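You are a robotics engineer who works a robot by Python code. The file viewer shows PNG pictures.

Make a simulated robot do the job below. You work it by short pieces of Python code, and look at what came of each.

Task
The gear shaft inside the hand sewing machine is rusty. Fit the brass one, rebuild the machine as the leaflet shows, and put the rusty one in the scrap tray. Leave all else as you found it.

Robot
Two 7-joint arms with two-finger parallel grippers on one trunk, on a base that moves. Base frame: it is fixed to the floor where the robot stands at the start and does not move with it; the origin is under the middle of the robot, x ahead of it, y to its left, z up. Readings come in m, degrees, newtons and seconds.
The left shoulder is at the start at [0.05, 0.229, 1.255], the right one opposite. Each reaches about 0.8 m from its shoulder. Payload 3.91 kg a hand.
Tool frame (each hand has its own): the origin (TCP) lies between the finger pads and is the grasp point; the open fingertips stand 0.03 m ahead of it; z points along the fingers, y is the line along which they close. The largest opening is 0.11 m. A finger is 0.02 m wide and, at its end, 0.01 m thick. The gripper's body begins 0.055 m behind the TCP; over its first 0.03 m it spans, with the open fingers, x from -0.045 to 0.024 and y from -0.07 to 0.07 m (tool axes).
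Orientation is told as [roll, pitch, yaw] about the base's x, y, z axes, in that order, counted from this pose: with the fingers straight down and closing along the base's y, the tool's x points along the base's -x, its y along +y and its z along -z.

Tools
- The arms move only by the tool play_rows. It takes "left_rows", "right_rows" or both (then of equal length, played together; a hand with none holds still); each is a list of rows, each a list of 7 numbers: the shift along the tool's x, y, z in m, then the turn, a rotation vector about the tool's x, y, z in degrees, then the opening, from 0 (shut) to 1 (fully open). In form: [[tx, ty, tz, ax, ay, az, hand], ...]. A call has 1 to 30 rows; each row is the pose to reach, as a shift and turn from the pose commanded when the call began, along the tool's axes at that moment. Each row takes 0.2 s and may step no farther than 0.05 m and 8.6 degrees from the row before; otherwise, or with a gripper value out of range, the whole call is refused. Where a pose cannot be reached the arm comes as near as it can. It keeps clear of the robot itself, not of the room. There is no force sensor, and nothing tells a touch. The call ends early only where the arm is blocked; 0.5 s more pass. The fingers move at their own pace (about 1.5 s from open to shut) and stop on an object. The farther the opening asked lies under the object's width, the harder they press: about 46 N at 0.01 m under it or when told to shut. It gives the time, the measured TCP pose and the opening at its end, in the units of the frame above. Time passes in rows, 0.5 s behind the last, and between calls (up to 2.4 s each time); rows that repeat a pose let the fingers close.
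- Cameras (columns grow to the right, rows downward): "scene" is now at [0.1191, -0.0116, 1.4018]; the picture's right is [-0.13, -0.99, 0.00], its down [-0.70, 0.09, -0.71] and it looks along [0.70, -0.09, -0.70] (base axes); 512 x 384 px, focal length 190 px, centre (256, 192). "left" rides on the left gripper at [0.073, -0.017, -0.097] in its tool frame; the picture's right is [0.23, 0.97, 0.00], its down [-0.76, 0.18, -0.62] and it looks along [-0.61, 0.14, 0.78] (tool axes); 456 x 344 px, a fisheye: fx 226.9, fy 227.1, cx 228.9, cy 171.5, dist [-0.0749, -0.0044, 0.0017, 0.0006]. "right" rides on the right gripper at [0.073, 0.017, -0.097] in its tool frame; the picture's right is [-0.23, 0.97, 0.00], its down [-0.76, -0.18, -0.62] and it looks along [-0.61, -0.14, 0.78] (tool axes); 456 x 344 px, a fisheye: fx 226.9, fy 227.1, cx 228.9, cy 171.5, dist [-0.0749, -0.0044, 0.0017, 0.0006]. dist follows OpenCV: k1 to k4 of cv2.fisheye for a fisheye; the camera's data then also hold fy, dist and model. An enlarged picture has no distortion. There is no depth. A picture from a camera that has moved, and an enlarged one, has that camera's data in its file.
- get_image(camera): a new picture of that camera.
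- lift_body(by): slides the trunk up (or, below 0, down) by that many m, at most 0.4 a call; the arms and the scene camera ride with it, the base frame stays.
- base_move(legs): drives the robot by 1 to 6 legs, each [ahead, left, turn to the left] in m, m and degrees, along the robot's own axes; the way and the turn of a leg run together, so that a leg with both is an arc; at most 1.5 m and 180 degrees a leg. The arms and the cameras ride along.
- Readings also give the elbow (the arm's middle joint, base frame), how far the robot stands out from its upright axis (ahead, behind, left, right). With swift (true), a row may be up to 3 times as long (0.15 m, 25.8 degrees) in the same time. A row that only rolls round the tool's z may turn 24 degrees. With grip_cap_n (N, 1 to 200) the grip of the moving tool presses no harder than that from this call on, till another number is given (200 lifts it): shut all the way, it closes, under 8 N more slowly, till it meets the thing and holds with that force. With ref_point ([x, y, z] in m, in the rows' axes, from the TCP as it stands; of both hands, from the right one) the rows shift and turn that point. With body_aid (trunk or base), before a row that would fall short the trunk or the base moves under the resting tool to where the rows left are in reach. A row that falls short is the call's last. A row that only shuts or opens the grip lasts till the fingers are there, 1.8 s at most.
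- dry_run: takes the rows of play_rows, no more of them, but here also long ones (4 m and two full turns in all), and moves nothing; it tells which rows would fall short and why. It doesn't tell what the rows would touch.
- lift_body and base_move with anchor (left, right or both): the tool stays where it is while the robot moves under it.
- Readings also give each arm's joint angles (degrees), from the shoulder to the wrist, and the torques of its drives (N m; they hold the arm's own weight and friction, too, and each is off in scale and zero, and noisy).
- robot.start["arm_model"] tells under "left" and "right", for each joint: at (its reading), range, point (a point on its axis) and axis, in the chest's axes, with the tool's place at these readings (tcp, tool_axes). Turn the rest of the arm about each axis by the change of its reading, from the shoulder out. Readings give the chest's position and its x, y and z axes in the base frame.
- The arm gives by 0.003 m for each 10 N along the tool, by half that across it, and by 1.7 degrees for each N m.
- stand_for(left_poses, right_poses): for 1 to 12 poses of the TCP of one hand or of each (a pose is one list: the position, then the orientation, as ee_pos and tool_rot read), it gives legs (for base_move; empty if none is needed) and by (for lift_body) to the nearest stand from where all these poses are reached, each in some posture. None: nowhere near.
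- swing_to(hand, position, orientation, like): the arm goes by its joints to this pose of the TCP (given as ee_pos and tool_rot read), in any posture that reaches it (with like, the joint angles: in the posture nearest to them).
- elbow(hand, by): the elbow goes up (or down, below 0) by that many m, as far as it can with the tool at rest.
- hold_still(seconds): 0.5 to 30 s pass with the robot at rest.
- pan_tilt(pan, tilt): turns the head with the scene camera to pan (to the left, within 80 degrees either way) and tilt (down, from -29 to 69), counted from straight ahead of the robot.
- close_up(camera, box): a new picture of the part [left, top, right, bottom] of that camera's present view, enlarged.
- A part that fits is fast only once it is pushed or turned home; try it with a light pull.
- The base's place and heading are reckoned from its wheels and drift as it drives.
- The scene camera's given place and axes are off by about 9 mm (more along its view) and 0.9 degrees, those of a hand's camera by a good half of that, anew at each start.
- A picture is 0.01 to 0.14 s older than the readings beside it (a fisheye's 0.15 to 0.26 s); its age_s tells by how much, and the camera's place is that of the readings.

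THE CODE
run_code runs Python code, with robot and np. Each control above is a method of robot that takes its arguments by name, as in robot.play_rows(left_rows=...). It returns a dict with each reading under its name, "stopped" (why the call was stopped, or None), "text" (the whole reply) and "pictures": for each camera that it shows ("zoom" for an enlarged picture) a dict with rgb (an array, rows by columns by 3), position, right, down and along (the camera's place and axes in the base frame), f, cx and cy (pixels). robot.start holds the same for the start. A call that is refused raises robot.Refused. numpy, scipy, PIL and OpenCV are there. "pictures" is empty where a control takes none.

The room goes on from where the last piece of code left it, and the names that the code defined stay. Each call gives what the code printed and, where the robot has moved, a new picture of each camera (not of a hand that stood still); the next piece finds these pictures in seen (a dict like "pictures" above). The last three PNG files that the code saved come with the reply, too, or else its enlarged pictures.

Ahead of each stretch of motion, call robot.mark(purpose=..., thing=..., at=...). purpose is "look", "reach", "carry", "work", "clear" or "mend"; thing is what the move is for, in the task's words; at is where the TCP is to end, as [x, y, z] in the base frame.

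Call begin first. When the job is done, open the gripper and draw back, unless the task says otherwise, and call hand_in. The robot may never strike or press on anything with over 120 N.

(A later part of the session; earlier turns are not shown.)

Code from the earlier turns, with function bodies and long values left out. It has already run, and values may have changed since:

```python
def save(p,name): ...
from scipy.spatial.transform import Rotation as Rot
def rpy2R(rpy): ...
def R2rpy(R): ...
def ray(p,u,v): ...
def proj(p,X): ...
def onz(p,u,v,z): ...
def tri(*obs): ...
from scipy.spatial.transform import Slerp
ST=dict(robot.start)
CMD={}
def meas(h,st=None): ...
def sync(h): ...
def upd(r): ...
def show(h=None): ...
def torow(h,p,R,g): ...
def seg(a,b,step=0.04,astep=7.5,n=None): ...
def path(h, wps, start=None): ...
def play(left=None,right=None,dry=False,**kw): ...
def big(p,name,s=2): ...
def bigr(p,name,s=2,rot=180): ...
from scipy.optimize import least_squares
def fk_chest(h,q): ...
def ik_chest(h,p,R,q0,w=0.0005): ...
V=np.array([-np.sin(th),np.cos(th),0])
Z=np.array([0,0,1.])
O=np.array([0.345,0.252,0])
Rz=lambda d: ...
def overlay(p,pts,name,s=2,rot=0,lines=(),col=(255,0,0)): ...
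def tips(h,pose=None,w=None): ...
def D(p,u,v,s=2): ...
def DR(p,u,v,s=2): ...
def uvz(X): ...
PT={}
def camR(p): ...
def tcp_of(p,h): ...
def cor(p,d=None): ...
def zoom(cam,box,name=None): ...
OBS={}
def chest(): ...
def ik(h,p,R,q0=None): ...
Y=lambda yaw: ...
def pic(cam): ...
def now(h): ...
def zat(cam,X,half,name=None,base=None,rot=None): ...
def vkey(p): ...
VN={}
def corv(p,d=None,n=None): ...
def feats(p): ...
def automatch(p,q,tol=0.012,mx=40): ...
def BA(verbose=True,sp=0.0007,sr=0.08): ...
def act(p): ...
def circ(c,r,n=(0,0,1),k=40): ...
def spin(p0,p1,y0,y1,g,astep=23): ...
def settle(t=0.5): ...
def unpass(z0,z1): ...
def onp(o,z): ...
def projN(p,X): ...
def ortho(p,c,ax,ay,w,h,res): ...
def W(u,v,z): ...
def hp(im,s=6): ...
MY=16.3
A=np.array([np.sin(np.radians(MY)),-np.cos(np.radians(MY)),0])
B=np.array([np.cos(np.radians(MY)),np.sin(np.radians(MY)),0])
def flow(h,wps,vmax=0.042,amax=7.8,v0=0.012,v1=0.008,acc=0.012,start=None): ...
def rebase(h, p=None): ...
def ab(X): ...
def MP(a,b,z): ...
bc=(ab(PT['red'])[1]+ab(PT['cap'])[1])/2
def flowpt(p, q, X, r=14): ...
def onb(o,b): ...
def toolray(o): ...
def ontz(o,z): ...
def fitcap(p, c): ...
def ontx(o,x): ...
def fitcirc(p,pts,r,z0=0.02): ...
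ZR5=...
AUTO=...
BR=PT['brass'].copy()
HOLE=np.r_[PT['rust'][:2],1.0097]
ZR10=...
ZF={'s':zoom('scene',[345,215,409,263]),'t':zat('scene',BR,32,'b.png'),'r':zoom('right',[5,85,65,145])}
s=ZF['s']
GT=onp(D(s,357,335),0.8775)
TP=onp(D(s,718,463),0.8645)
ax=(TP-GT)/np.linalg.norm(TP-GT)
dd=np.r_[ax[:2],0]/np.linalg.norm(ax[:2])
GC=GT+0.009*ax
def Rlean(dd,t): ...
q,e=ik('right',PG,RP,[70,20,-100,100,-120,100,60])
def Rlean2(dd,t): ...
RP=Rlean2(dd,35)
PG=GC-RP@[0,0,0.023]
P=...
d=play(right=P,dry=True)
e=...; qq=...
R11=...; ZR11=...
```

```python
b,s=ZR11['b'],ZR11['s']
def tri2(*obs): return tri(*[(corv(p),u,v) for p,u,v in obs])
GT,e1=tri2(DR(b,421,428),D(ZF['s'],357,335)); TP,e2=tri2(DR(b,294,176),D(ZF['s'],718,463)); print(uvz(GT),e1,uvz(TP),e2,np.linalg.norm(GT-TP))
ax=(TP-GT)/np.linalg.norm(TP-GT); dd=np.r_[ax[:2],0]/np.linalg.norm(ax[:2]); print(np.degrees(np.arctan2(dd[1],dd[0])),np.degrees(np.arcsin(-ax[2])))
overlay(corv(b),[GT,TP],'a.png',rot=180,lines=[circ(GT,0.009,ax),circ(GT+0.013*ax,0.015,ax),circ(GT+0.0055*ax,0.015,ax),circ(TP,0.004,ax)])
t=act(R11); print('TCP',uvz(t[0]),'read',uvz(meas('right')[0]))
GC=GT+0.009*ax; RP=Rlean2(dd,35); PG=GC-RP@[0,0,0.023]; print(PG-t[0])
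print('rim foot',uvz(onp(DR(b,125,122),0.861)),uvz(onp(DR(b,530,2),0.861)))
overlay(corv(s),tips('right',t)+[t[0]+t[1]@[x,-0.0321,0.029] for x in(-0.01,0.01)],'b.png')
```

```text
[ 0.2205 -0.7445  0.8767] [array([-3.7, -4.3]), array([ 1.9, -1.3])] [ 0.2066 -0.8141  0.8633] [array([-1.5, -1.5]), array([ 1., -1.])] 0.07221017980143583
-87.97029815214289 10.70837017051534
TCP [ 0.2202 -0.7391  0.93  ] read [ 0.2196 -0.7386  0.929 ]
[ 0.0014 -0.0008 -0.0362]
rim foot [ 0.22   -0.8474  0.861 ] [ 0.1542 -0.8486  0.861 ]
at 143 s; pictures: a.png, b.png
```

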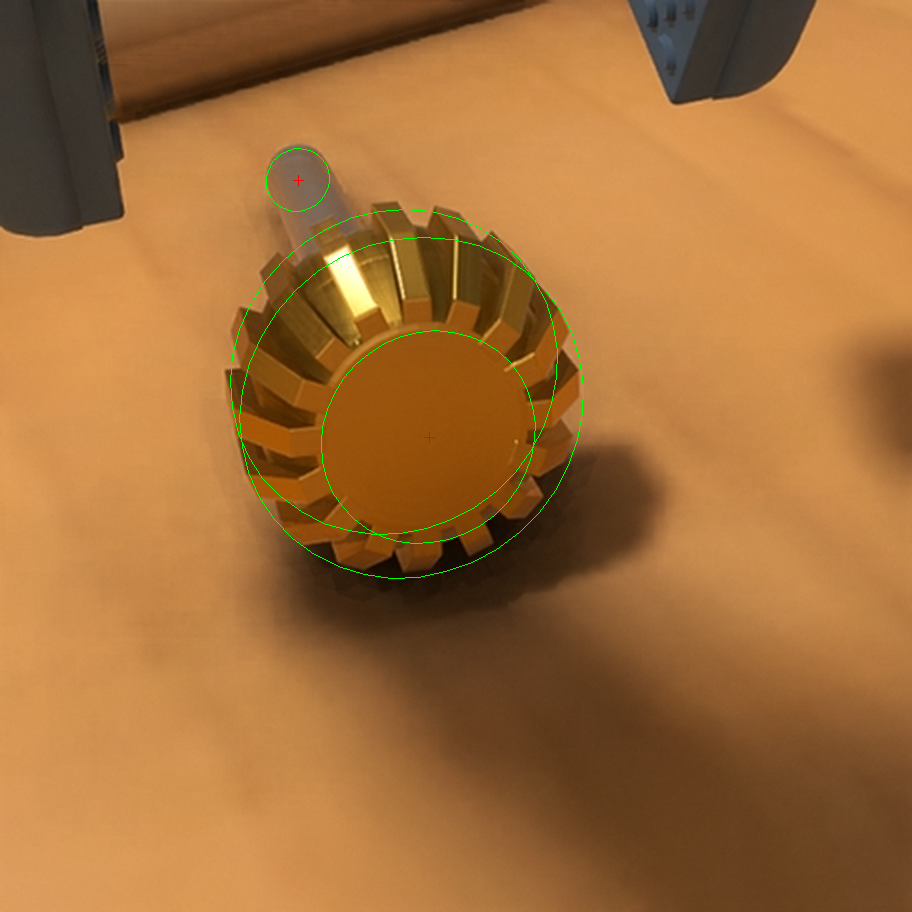

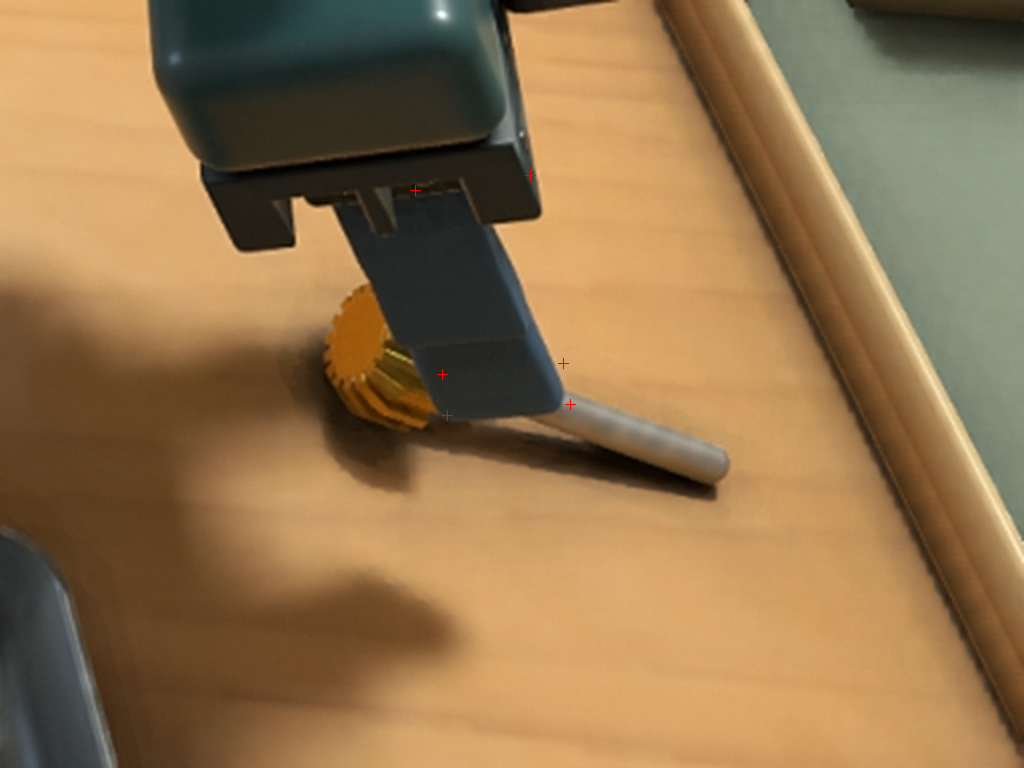

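```python
GC=GT+0.009*ax+0.001*dd+[0,0,0.0005]; PG=GC-RP@[0,0,0.0225]
PGC=CMD['right'][0]+(PG-t[0]); OFFP=t[0]-CMD['right'][0]
robot.mark(purpose='mend',thing='brass gear shaft',at=list(map(float,PG)))
r=play(right=flow('right',[dict(p=PGC+[0,0,0.015],R=RP,g=0.345),dict(p=PGC)],vmax=0.014,v1=0.004,acc=0.005)+[(PGC,RP,0.0)],grip_cap_n=20); settle()
R12=now('right'); ZR12={'b':zat('right',GC,50,'a.png',R12),'s':zoom('scene',[345,215,409,263],'b.png')}
```

```text
right camTCP [ 0.7323 -0.417   0.8941] [ -0.12 -35.07 -87.83] -cmd mm [0.41 0.85 0.45] deg [-0.07  0.1   0.07] read-cam [ 0.6 -0.5 -0.5] w 0.0292 q [83.9, 23.6, -123.8, 68.6, -101.2, 84.1, -29.1] tq [19.89, 0.14, 6.23, -0.92, -0.21, 0.63, 0.02]
at 146 s; pictures: scene, right, a.png, b.png
```

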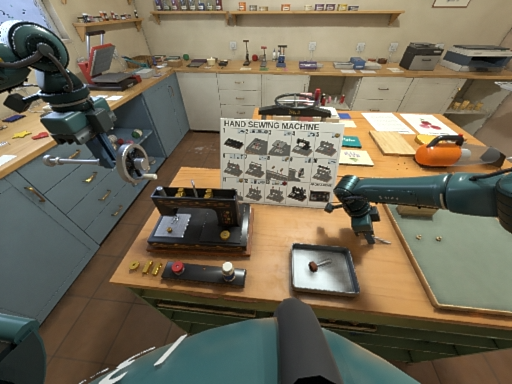

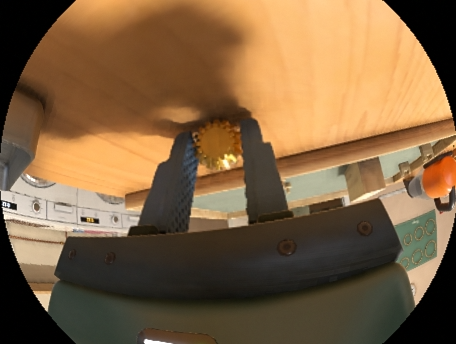

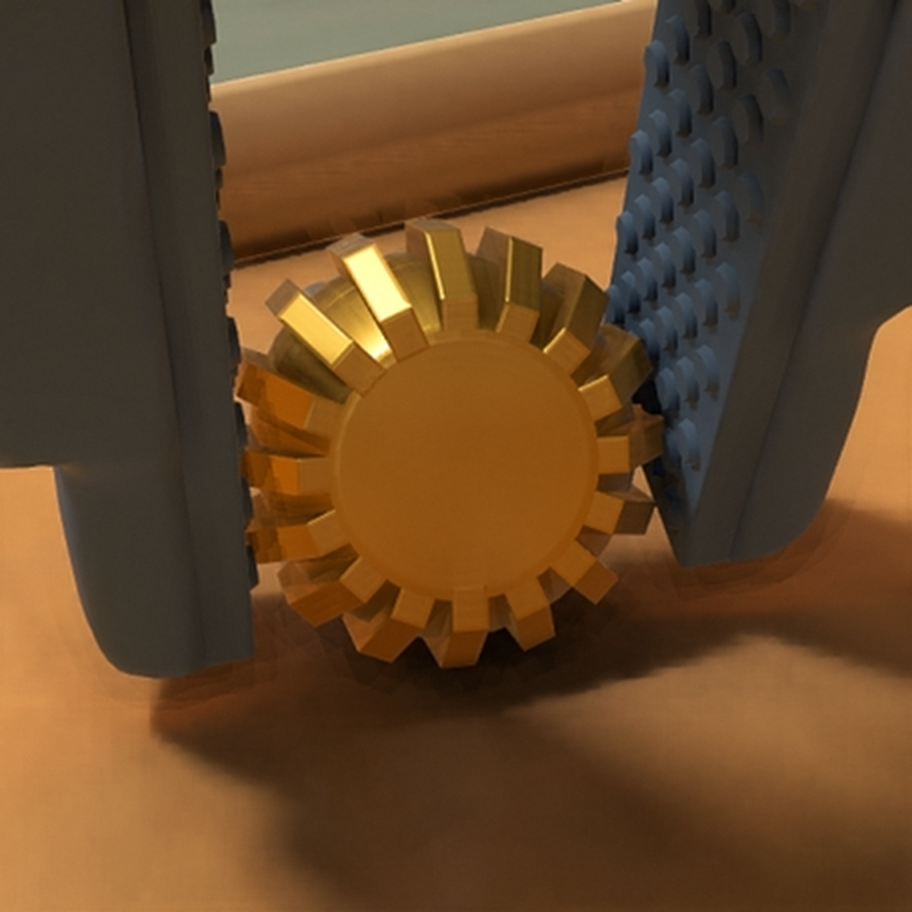

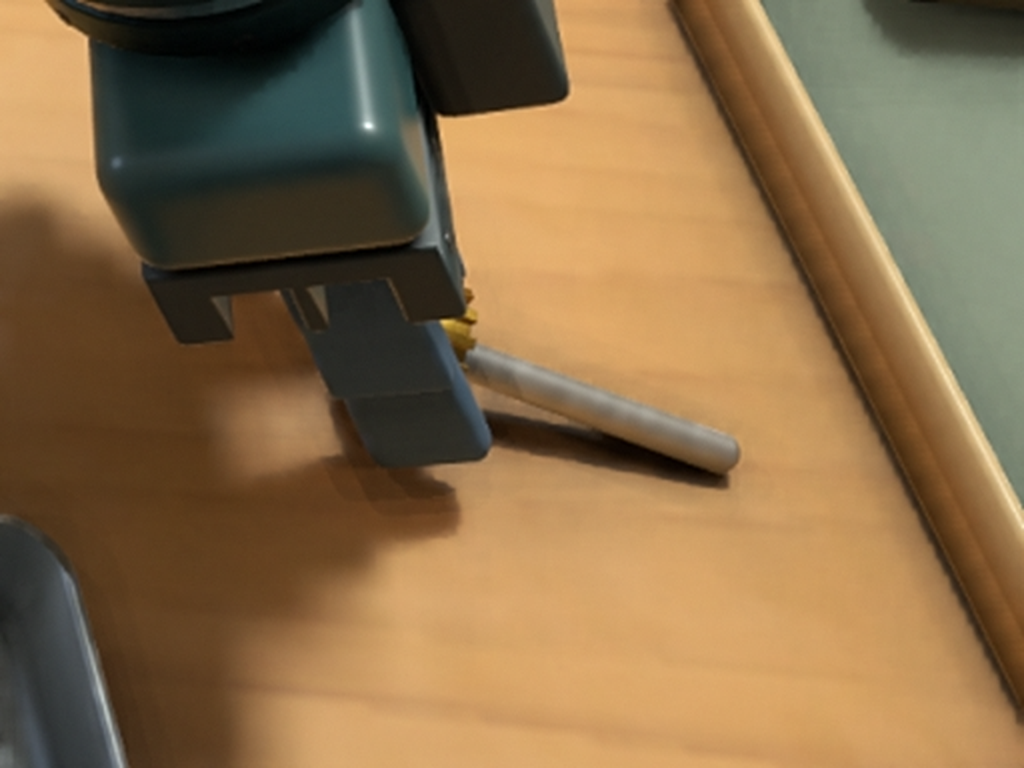

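```python
b=ZR12['b']
def fitcirc_n(p,pts,r,n,x0):
    n=np.array(n)
    def f(x):
        out=[]
        for uv in pts:
            o,d=toolray(DR(p,*uv)); X=o+d*((x-o)@n)/(d@n); out.append((np.linalg.norm(X-x)-r)*1000)
        return out
    s=least_squares(f,x0,x_scale=[.001]*3); return s.x,np.round(s.fun,2)
axt=RP.T@ax; print(axt)
c,e=fitcirc_n(b,[(330,470),(598,455),(465,331),(468,603),(372,378),(560,372),(562,560),(368,565)],0.009,axt,np.array([0.006,0,0.016])); print(c,e,'band centre',c+0.009*axt)
print('rim',uvz(onp(DR(b,240,265),0.861)),uvz(onp(DR(b,620,174),0.861)))
def onv(o,v):
    oo,d=ray(corv(o[0]),o[1],o[2]); k=(v-(oo-O)@V)/(d@V); return oo+k*d
print('rim top',uvz(onv(DR(b,400,45),-0.855)))
RV=Rlean2(-V,0); print(R2rpy(RV))
bct=np.array([0,0,0.0225]); tipt=bct+0.063*axt
TIP0=W(0.21,-0.838,0.870)
PV=TIP0-RV@tipt-OFFP
P=[]
sl=Slerp([0,1],Rot.from_matrix([RP,RV])); tip_a=CMD['right'][0]+RP@tipt
for f_,g_ in zip((0.05,0.2,0.4,0.6,0.8,0.95,1.0),(0,0.05,0.2,0.45,0.7,0.9,1.0)):
    Rr=sl(f_).as_matrix(); tp=tip_a+(TIP0-OFFP-tip_a)*g_; tp[2]=tip_a[2]+min(1,0.5+f_*3)*(TIP0[2]-OFFP[2]-tip_a[2]); P.append((tp-Rr@tipt,Rr,0.0))
d=play(right=P,dry=True)
robot.mark(purpose='mend',thing='brass gear shaft',at=list(map(float,PV)))
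r=play(right=P); settle()
R13=now('right'); ZR13={'b':zat('right',TIP0+0.02*V+[0,0,0.02],60,'a.png',R13),'s':zoom('scene',[355,210,419,258],'b.png')}
```

```text
[-0.6983 -0.      0.7158]
[ 0.0056 -0.0002  0.018 ] [ 0.07 -0.05  0.18 -0.04 -0.14 -0.09  0.09 -0.02] band centre [-0.0007 -0.0002  0.0245]
rim [ 0.2049 -0.8464  0.861 ] [ 0.1538 -0.8466  0.861 ]
rim top [ 0.178  -0.855   0.8811]
[  0.    0.  -76.6]
every row is in reach
right camTCP [ 0.7326 -0.47    0.9396] [ -0.06  -0.06 -76.49] -cmd mm [-0.56  1.46  2.33] deg [-0.07  0.04  0.11] read-cam [ 0.1 -1.3 -4. ] w 0.0292 q [88.0, 52.5, -112.5, 83.2, -88.2, 65.9, -61.3] tq [18.11, 0.29, 8.37, -0.27, -0.05, 0.03, 0.05]
at 148 s; pictures: scene, right, a.png, b.png
```

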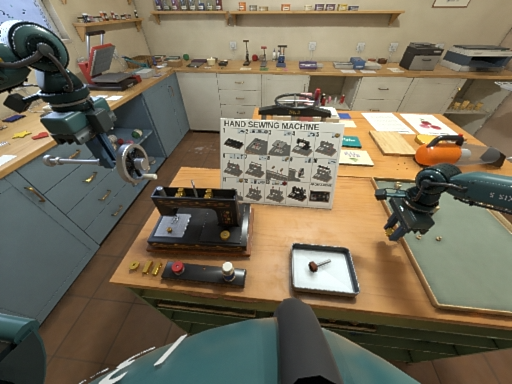

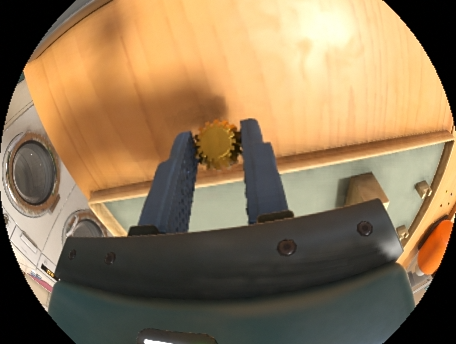

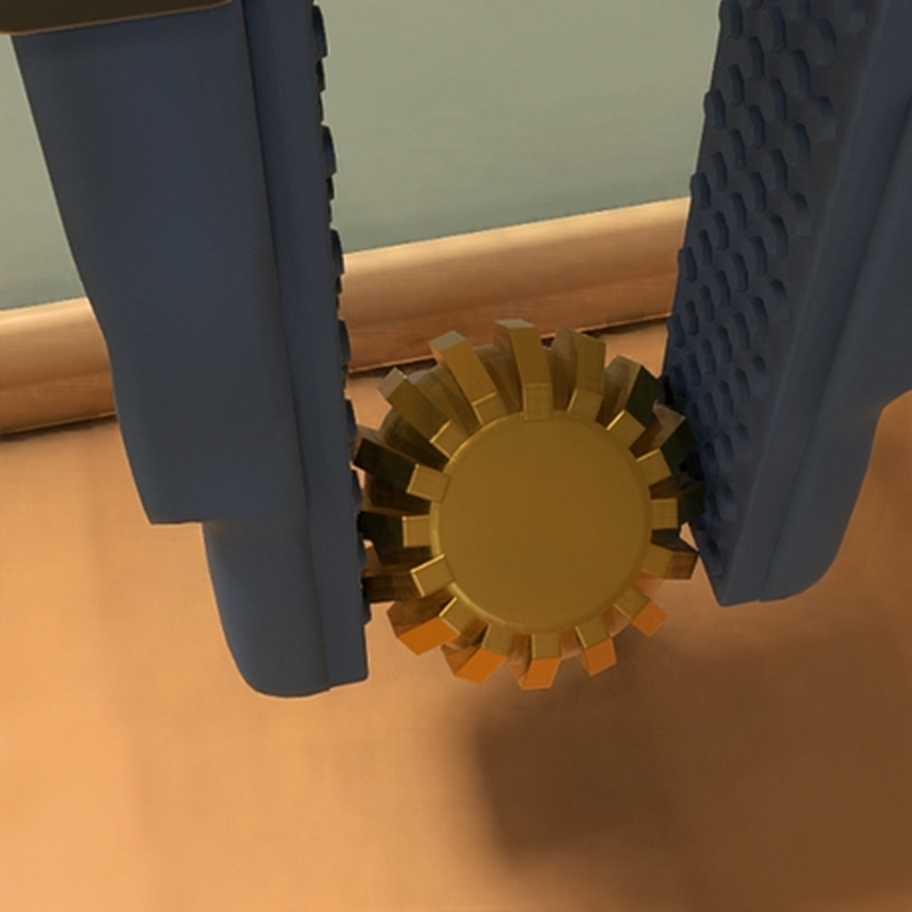

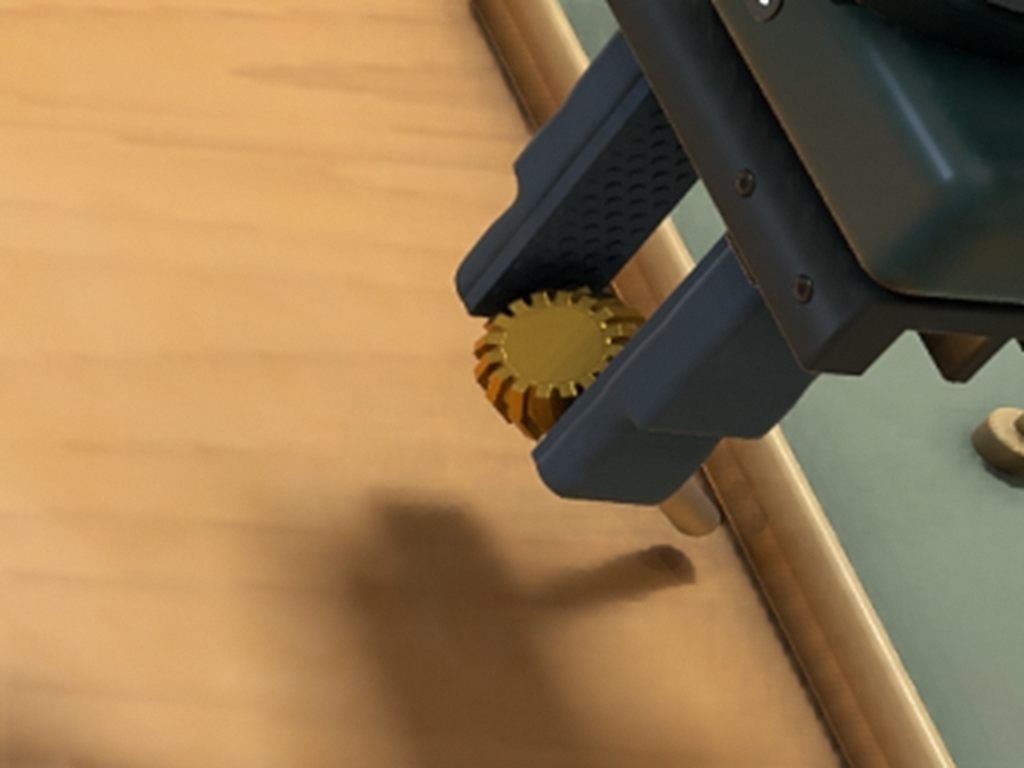

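```python
t=act(R13); cur=(t[0]+meas('right')[0])/2; OFFP=cur-CMD['right'][0]; print(OFFP,uvz(cur))
uu=uvz(cur)[0]; zt0=cur[2]-0.0245-0.063*np.cos(np.radians(44.3)); print(zt0)
P=[]
for th_ in (44.3,40,33,25,17,10,4,0.5):
    a_=np.radians(th_); P.append((W(uu,-0.8465+0.004*np.cos(a_)+0.063*np.sin(a_)+0.0007,zt0+0.063*np.cos(a_)+0.0245)-OFFP,RV,0.0))
robot.mark(purpose='mend',thing='brass gear shaft',at=list(map(float,P[-1][0])))
r=play(right=P,grip_cap_n=10); settle()
R14=now('right'); ZR14={'b':zat('right',W(uu,-0.843,0.91),60,'a.png',R14),'s':zoom('scene',[365,205,429,253],'b.png')}
```

```text
[-0.0005  0.0008  0.0003] [ 0.2096 -0.7928  0.9376]
0.8680083946456181
right camTCP [ 0.7446 -0.5179  0.9545] [ -0.09   0.05 -76.52] -cmd mm [ 0.18  0.73 -0.71] deg [0.02 0.1  0.08] read-cam [-0.5 -1.2  0.6] w 0.0292 q [89.2, 56.8, -111.1, 79.9, -86.4, 68.5, -69.3] tq [17.43, 0.41, 8.55, -0.6, -0.04, -0.01, 0.06]
at 151 s; pictures: scene, right, a.png, b.png
```

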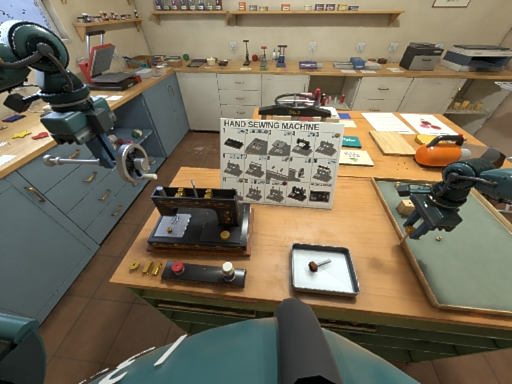

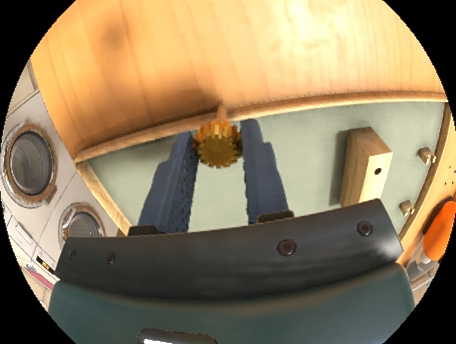

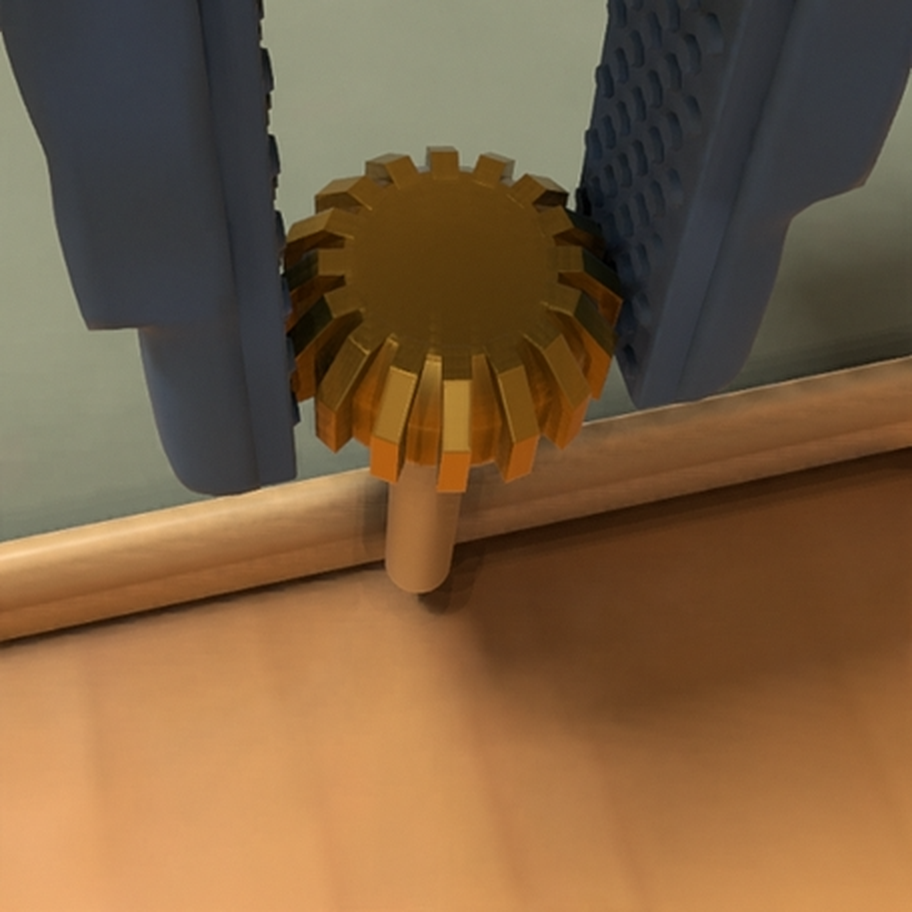

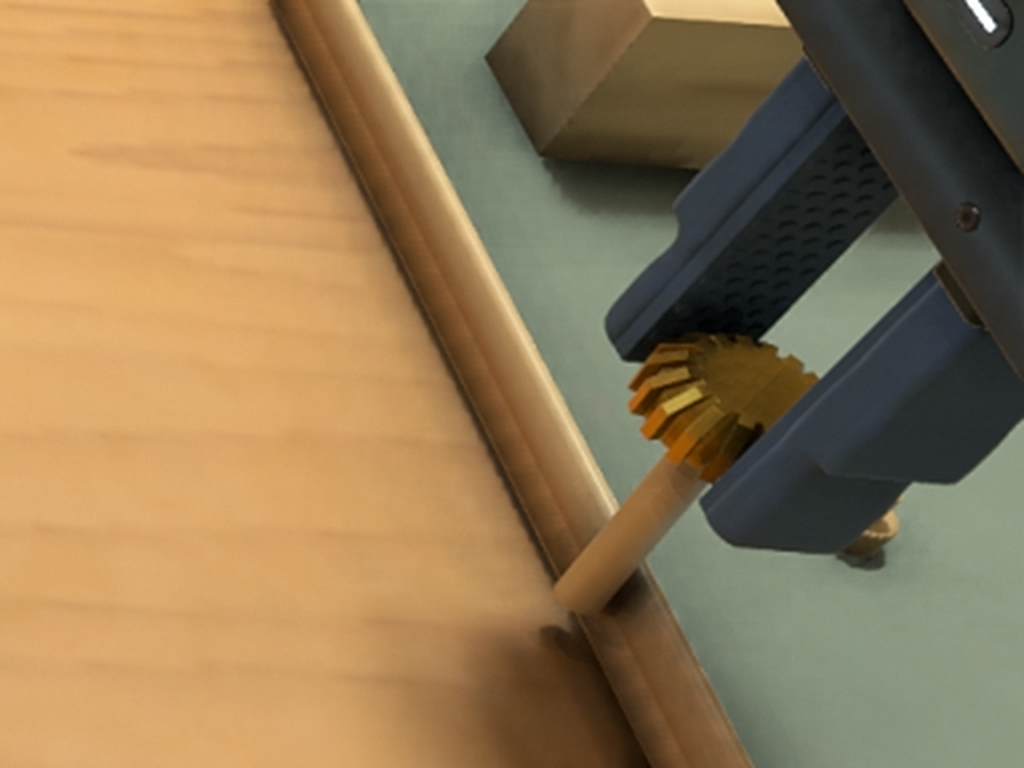

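```python
b,s=ZR14['b'],ZR14['s']; t=act(R14)
T1,e1=tri2(DR(b,452,259),D(s,752,380)); T2,e2=tri2(DR(b,416,562),D(s,578,592))
a1=t[1].T@(T1-t[0]); a2=t[1].T@(T2-t[0]); print(a1,e1,a2,e2,np.linalg.norm(a1-a2))
def onty(o,y):
    oo,d=toolray(o); return oo+d*(y-oo[1])/d[1]
c,e=fitcirc_n(b,[(345,262),(559,259),(442,174),(457,356),(375,192),(525,196),(541,318),(375,328)],0.0085,[0,0,1],np.array([0.0,0,0.016])); print(c,e)
for z in (0.014,0.016,0.018,0.020): print(z,ontz(DR(b,452,259),z),ontz(DR(b,416,562),z+0.072))
print('rusty ref',ontz(DR(ZR5['b'],467,38),0.0188),ontz(DR(ZR5['b'],446,368),0.0905))
```

```text
[0.002  0.0002 0.0137] [array([ 0. , -4.1]), array([ 2.3, -0.2])] [-0.0033  0.0004  0.085 ] [array([ 0.1, -0.5]), array([0.3, 0.1])] 0.0715027243222572
[0.0056 0.0014 0.007 ] [-0.28 -0.14 -0.16  0.12  0.28  0.13 -0.02  0.06]
0.014 [ 0.001  -0.0001  0.014 ] [-0.0039  0.0003  0.086 ]
0.016 [-0.0003 -0.0005  0.016 ] [-0.0047  0.      0.088 ]
0.018 [-0.0016 -0.0009  0.018 ] [-0.0055 -0.0002  0.09  ]
0.02 [-0.0029 -0.0014  0.02  ] [-0.0063 -0.0004  0.092 ]
rusty ref [-0.0002  0.      0.0188] [0.0002 0.0002 0.0905]
at 151 s; pictures: none, as the robot has not moved
```

```python
TOPT=np.array([0.0006,-0.0001,0.0147]); TIPT=np.array([-0.0040,0.0002,0.0864])
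lean=np.degrees(np.arctan2(TOPT[0]-TIPT[0],TIPT[2]-TOPT[2])); print(lean)
RI=rpy2R([0,lean,MY]); print(RI@(TIPT-TOPT))
OFFR=np.array([-0.0008,0.0002,0.001])
HV=HOLE+[0,0,0.040]-RI@TIPT-OFFR
p0=CMD['right'][0]
P=flow('right',[dict(p=p0+0.012*V+[0,0,0.012]),dict(p=p0+0.06*V+[0,0,0.06],R=rpy2R([0,0,-62])),dict(p=W(0.2,-0.6,1.11),R=rpy2R([0,1,-25])),dict(p=W(0.2,-0.42,1.165),R=rpy2R([0,3,8])),dict(p=HV+[0,0,0.03],R=RI),dict(p=HV)],vmax=0.036,v0=0.006,acc=0.008,v1=0.005)
print(len(P)); d=play(right=P,dry=True)
if 'every row is in reach' in d['text']:
    robot.mark(purpose='carry',thing='brass gear shaft',at=list(map(float,HOLE+[0,0,0.0305])))
    r=play(right=P,grip_cap_n=22); settle()
    R15=now('right'); ZR15={'b':zat('right',MP(0.084,bc,1.05),55,'a.png',R15),'a':zat('right',MP(0.07,bc,1.03),110,'b.png',R15),'c':zoom('right',[160,130,290,235]),'s':zat('scene',MP(0.085,bc,1.075),43,'c.png')}
```

```text
3.670848945523161
[-0.0001  0.0003 -0.0718]
22
every row is in reach
right camTCP [0.6129 0.0074 1.1366] [ 0.06  3.59 16.14] -cmd mm [0.27 0.02 1.4 ] deg [ 0.08 -0.06 -0.17] read-cam [-0.3  0.1 -1.9] w 0.0286 q [99.5, -20.2, -94.4, 41.7, -75.3, 93.5, -122.6] tq [20.13, 1.42, 6.23, -1.04, 0.03, 0.13, 0.03]
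at 156 s; pictures: scene, right, a.png, b.png, c.png
```

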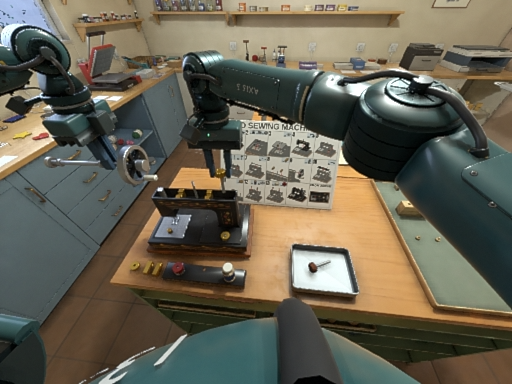

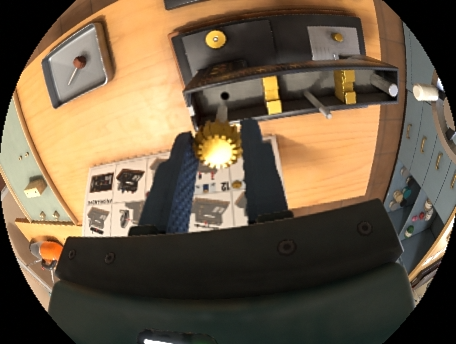

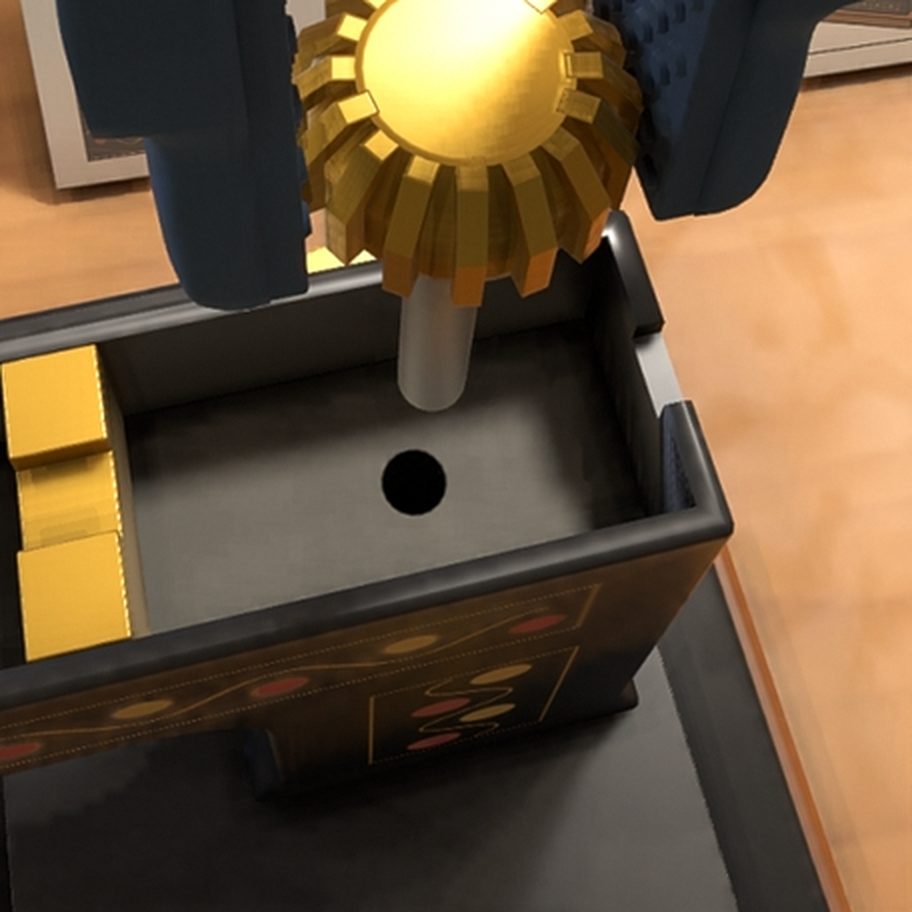

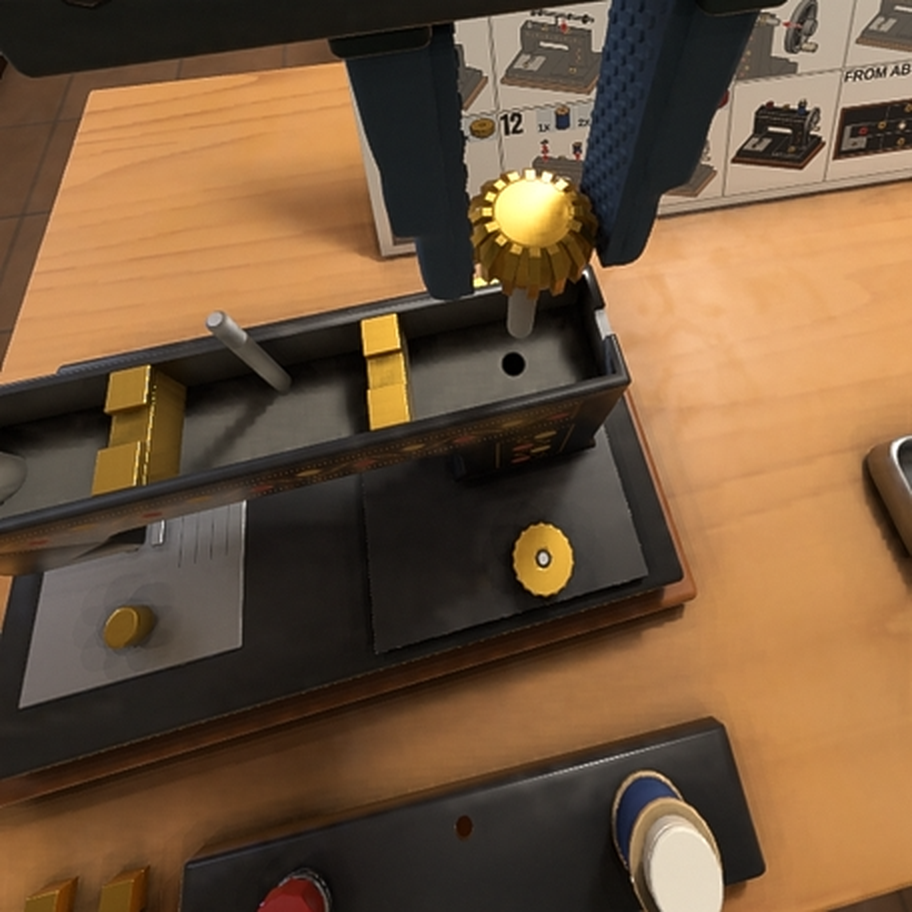

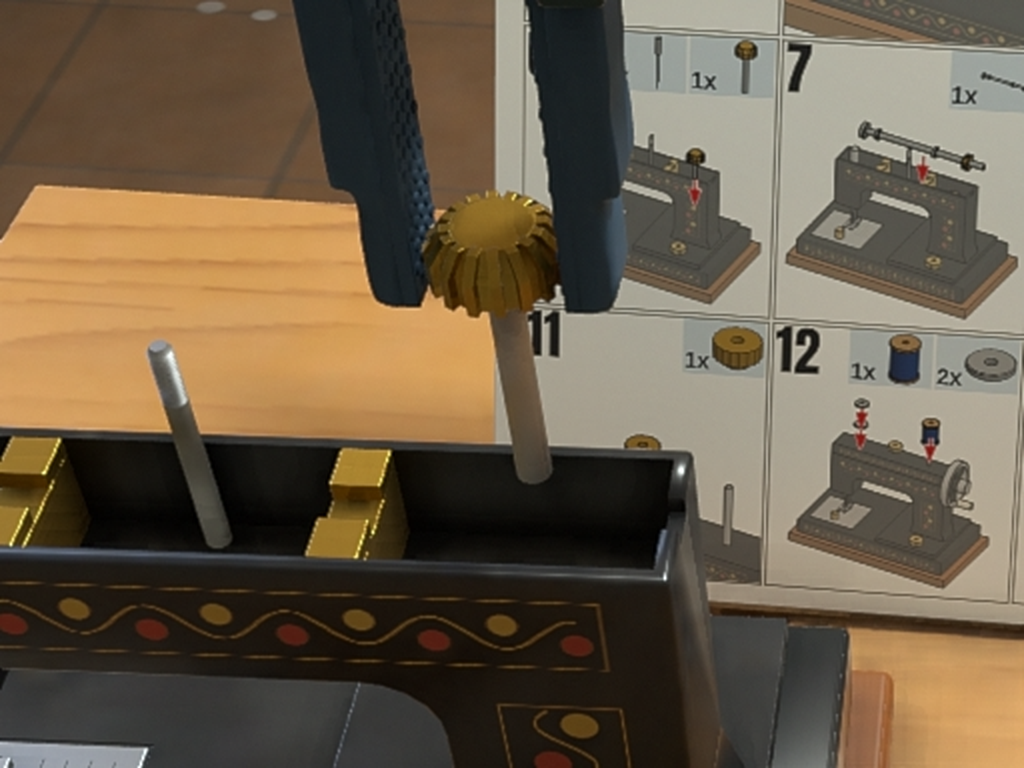

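```python
a,b,s=ZR15['a'],ZR15['b'],ZR15['s']
for k,uv in dict(nut=(215,319),bnut=(543,558),np1=(19,708),np2=(242,646),fp1=(375,653),fp2=(648,578)).items(): OBS[k].append(DR(a,*uv))
for k,uv in dict(s2BR=(95,345),s2BL=(0,364),s2fL=(19,551),s2fR=(118,531)).items(): OBS[k].append(DR(b,*uv))
OBS['nut'].append(D(s,159,348))
OBS['hole']=[DR(b,414,482),DR(ZR5['b'],433,494),DR(ZR10['b'],421,516)]
for k,uv in dict(s2BR=(114,362),s2BL=(26,381),s2fL=(37,556),s2fR=(134,534)).items(): OBS[k].append(DR(ZR10['b'],*uv))
for k,uv in dict(nut=(183,383),bnut=(542,730),np2=(176,862),fp1=(339,870),fp2=(674,763)).items(): OBS[k].append(DR(ZR10['a'],*uv))
for p,q in [(ZR15['c'],ZR5['c']),(ZR15['a'],ZR5['a']),(ZR15['b'],ZR5['b']),(ZR15['s'],ZR5['s']),(ZR10['c'],ZR5['c']),(ZR10['b'],ZR5['b'])]:
    m=automatch(p,q,tol=0.003,mx=12); print(len(m),end=' '); AUTO+=m
BA(verbose=False)
t=act(R15); print('TCP',ab(t[0]),R2rpy(t[1]),VN[vkey(R15)]*1000)
print('hole',ab(PT['hole']),'rust',ab(PT['rust']),ab(onp(DR(b,414,482),1.0097)))
X,e=tri2(DR(b,431,380),D(s,535,472)); print('tip',ab(X),e,t[1].T@(X-t[0]))
X2,e=tri2(DR(b,467,73),D(s,493,223)); print('top',ab(X2),e,t[1].T@(X2-t[0]))
X3,e=tri2(DR(ZR5['b'],446,368),D(ZR5['s'],531,452)); print('rusty tip',ab(X3))
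overlay(corv(b),[X,X2],'a.png',rot=180,lines=[circ(X,0.004),circ(X2,0.009),circ(np.r_[PT['rust'][:2],1.0097],0.0045)])
```

```text
12 12 12 12 11 12 left mm [ 1.91 -1.66  3.85] deg [-0.37  0.26  0.1 ] sd [0. 0. 0.] [0. 0. 0.]
right mm [ 5.76 -1.64  6.38] deg [-0.61  0.34 -0.41] sd [0. 0. 0.] [0. 0. 0.]
scene mm [-0.66  1.4   9.31] deg [ 0.76 -0.1   0.35] sd [0. 0. 0.] [0. 0. 0.]
median px 0.06110922276460758 finger [-0.3299  0.8119] tipres [ 0.9 -0.4  0.2  0.6 -1.3  0.3 -1.4 -2.4 -1.5  0.5 -0.9  0.5 -0.5 -0.5
  0.9  0.8  0.1  0.3 -0.8  0.4  0.1  0.9  0.7 -0.3  0.7  0.5  0.  -0.4
  0.5 -1.3  1.6  0.2  0.5  0.6  0.2  0.5]
TCP [ 0.0843 -0.011   1.1358] [ 0.0212  3.5563 16.1409] [-0.9694 -0.6571 -0.848  -0.4643 -0.7555  0.1076]
hole [ 0.083  -0.0126  1.0108] rust [ 0.083  -0.0125  1.0231] [ 0.0832 -0.0123  1.0097]
tip [ 0.0841 -0.0126  1.05  ] [array([-0.3,  0.3]), array([-0.2,  0.1])] [-0.0037  0.0001  0.0857]
top [ 0.0844 -0.0133  1.1218] [array([-0.8,  1.2]), array([-0.4,  0.4])] [ 0.0014 -0.0001  0.0141]
rusty tip [ 0.084  -0.0127  1.0575]
at 156 s; pictures: a.png
```

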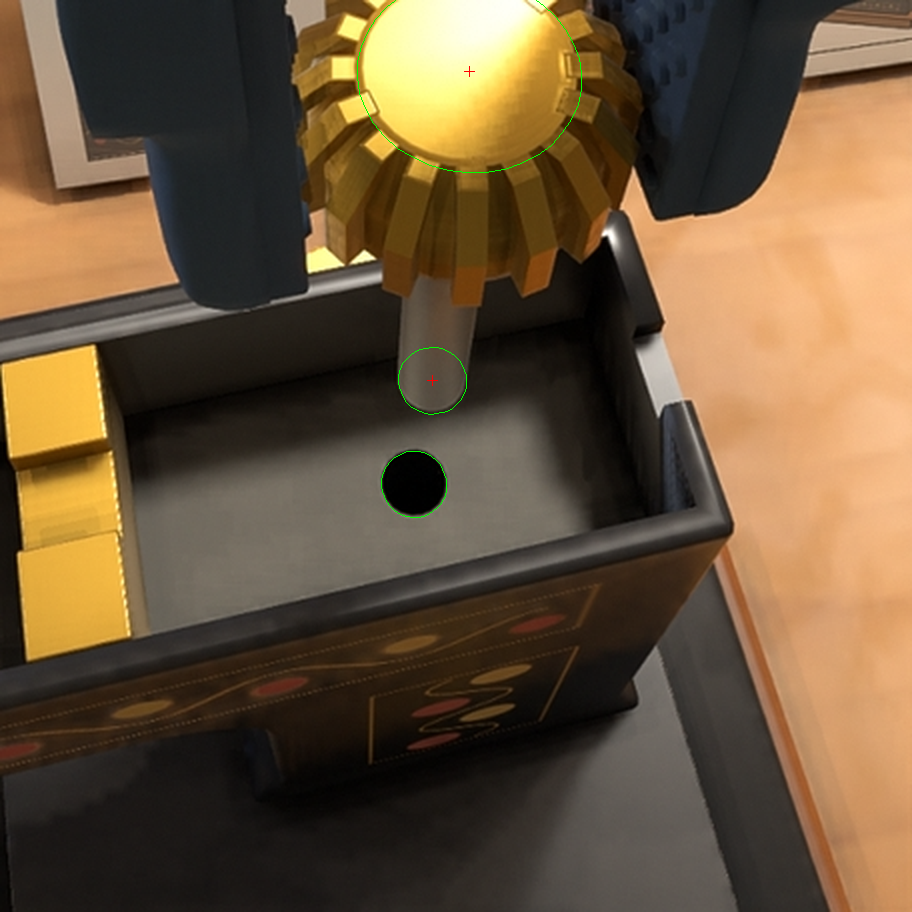

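```python
TIPT=np.array([-0.0037,0.0001,0.0857])
RI2=rpy2R([0,4.05,MY]); tipc=CMD['right'][0]+CMD['right'][1]@TIPT
tipc1=tipc-0.0011*A-[0,0,0.0362]
P=flow('right',[dict(p=tipc1+[0,0,0.018]-RI2@TIPT,R=RI2),dict(p=tipc1-RI2@TIPT)],vmax=0.012,v1=0.003,acc=0.004)
r=play(right=P); settle()
R16=now('right'); ZR16={'b':zat('right',HOLE,30,'a.png',R16),'w':zat('right',MP(0.084,bc,1.03),55,'b.png',R16),'s':zat('scene',MP(0.085,bc,1.05),32,'c.png')}
```

```text
right camTCP [0.6135 0.0096 1.0993] [ 0.02  4.15 16.53] -cmd mm [0.59 1.04 0.38] deg [-0.01  0.1   0.23] read-cam [-0.8 -1.1 -0.2] w 0.0286 q [95.5, -20.8, -96.4, 41.0, -76.9, 90.7, -123.6] tq [19.97, 0.85, 6.27, -0.68, 0.03, 0.08, 0.04]
at 158 s; pictures: scene, right, a.png, b.png, c.png
```

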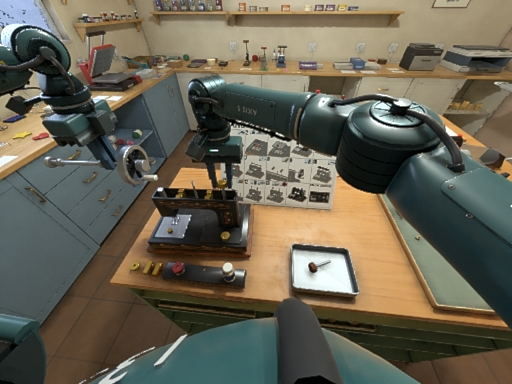

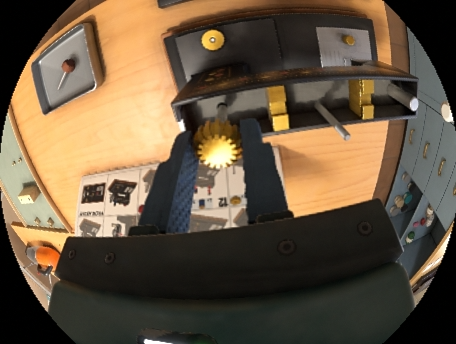

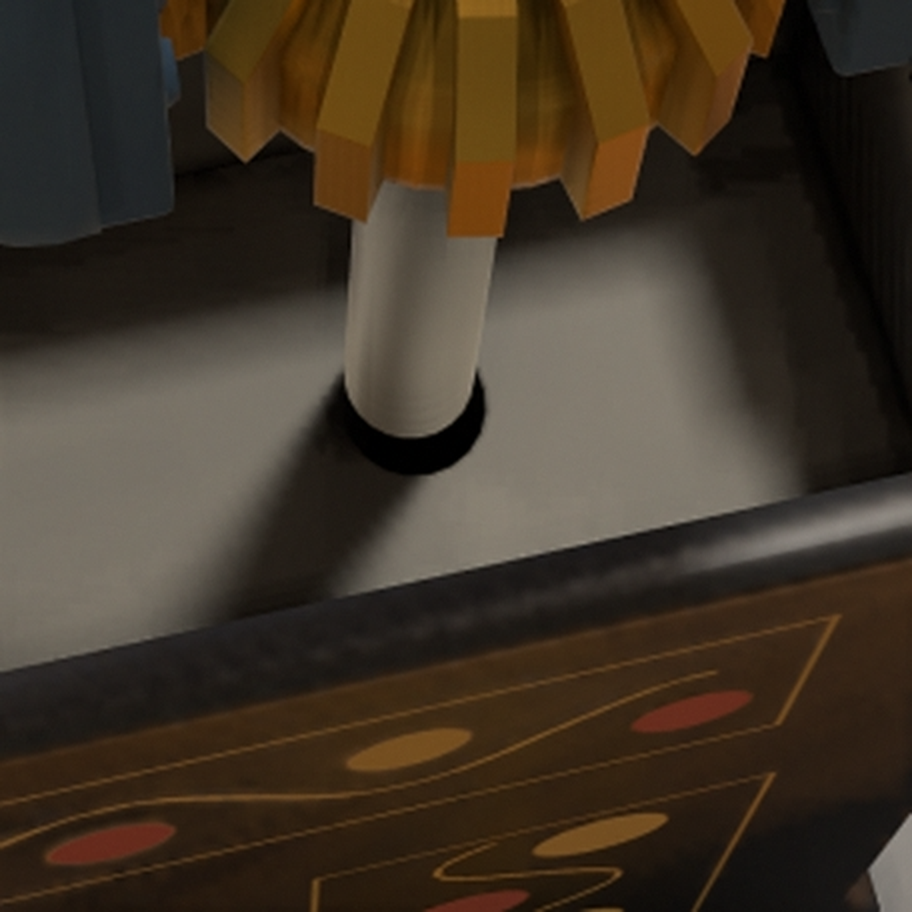

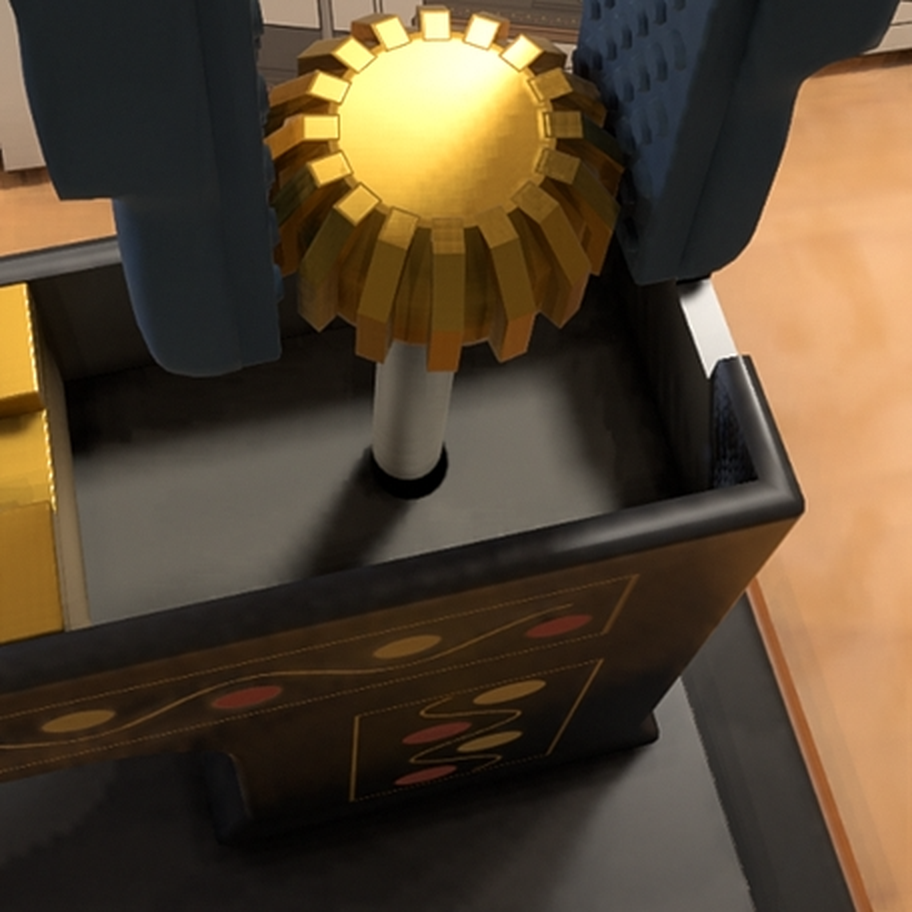

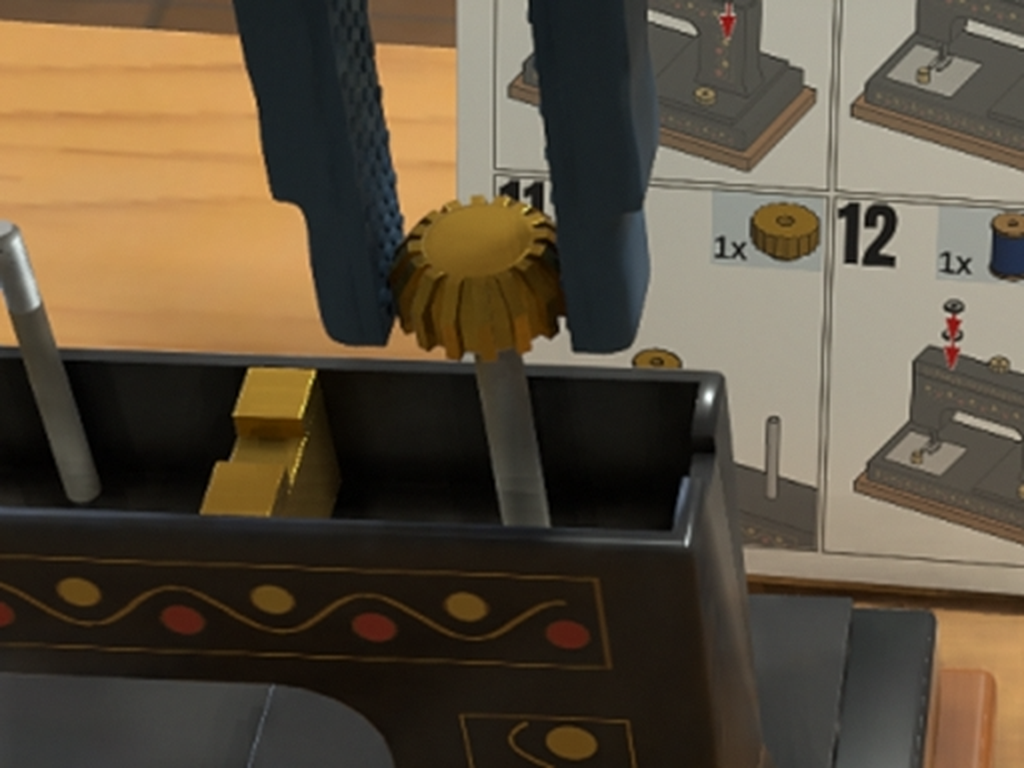

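```python
p0=CMD['right'][0]+0.0002*A-0.0005*B
r=play(right=[(p0-[0,0,z],RI2,0.0) for z in (0.001,0.003,0.006,0.009,0.012)]); settle()
R17=now('right'); ZR17={'w':zat('right',MP(0.084,bc,1.03),55,'b.png',R17)}
```

```text
right camTCP [0.6135 0.0096 1.0883] [-0.12  4.05 16.68] -cmd mm [1.04 1.37 1.33] deg [-0.11 -0.03  0.39] read-cam [-1.  -1.2 -1.1] w 0.0286 q [94.4, -20.8, -97.0, 41.2, -77.4, 89.8, -123.4] tq [20.07, 0.48, 6.42, -0.59, 0.1, -0.03, 0.04]
at 159 s; pictures: scene, right, b.png
```

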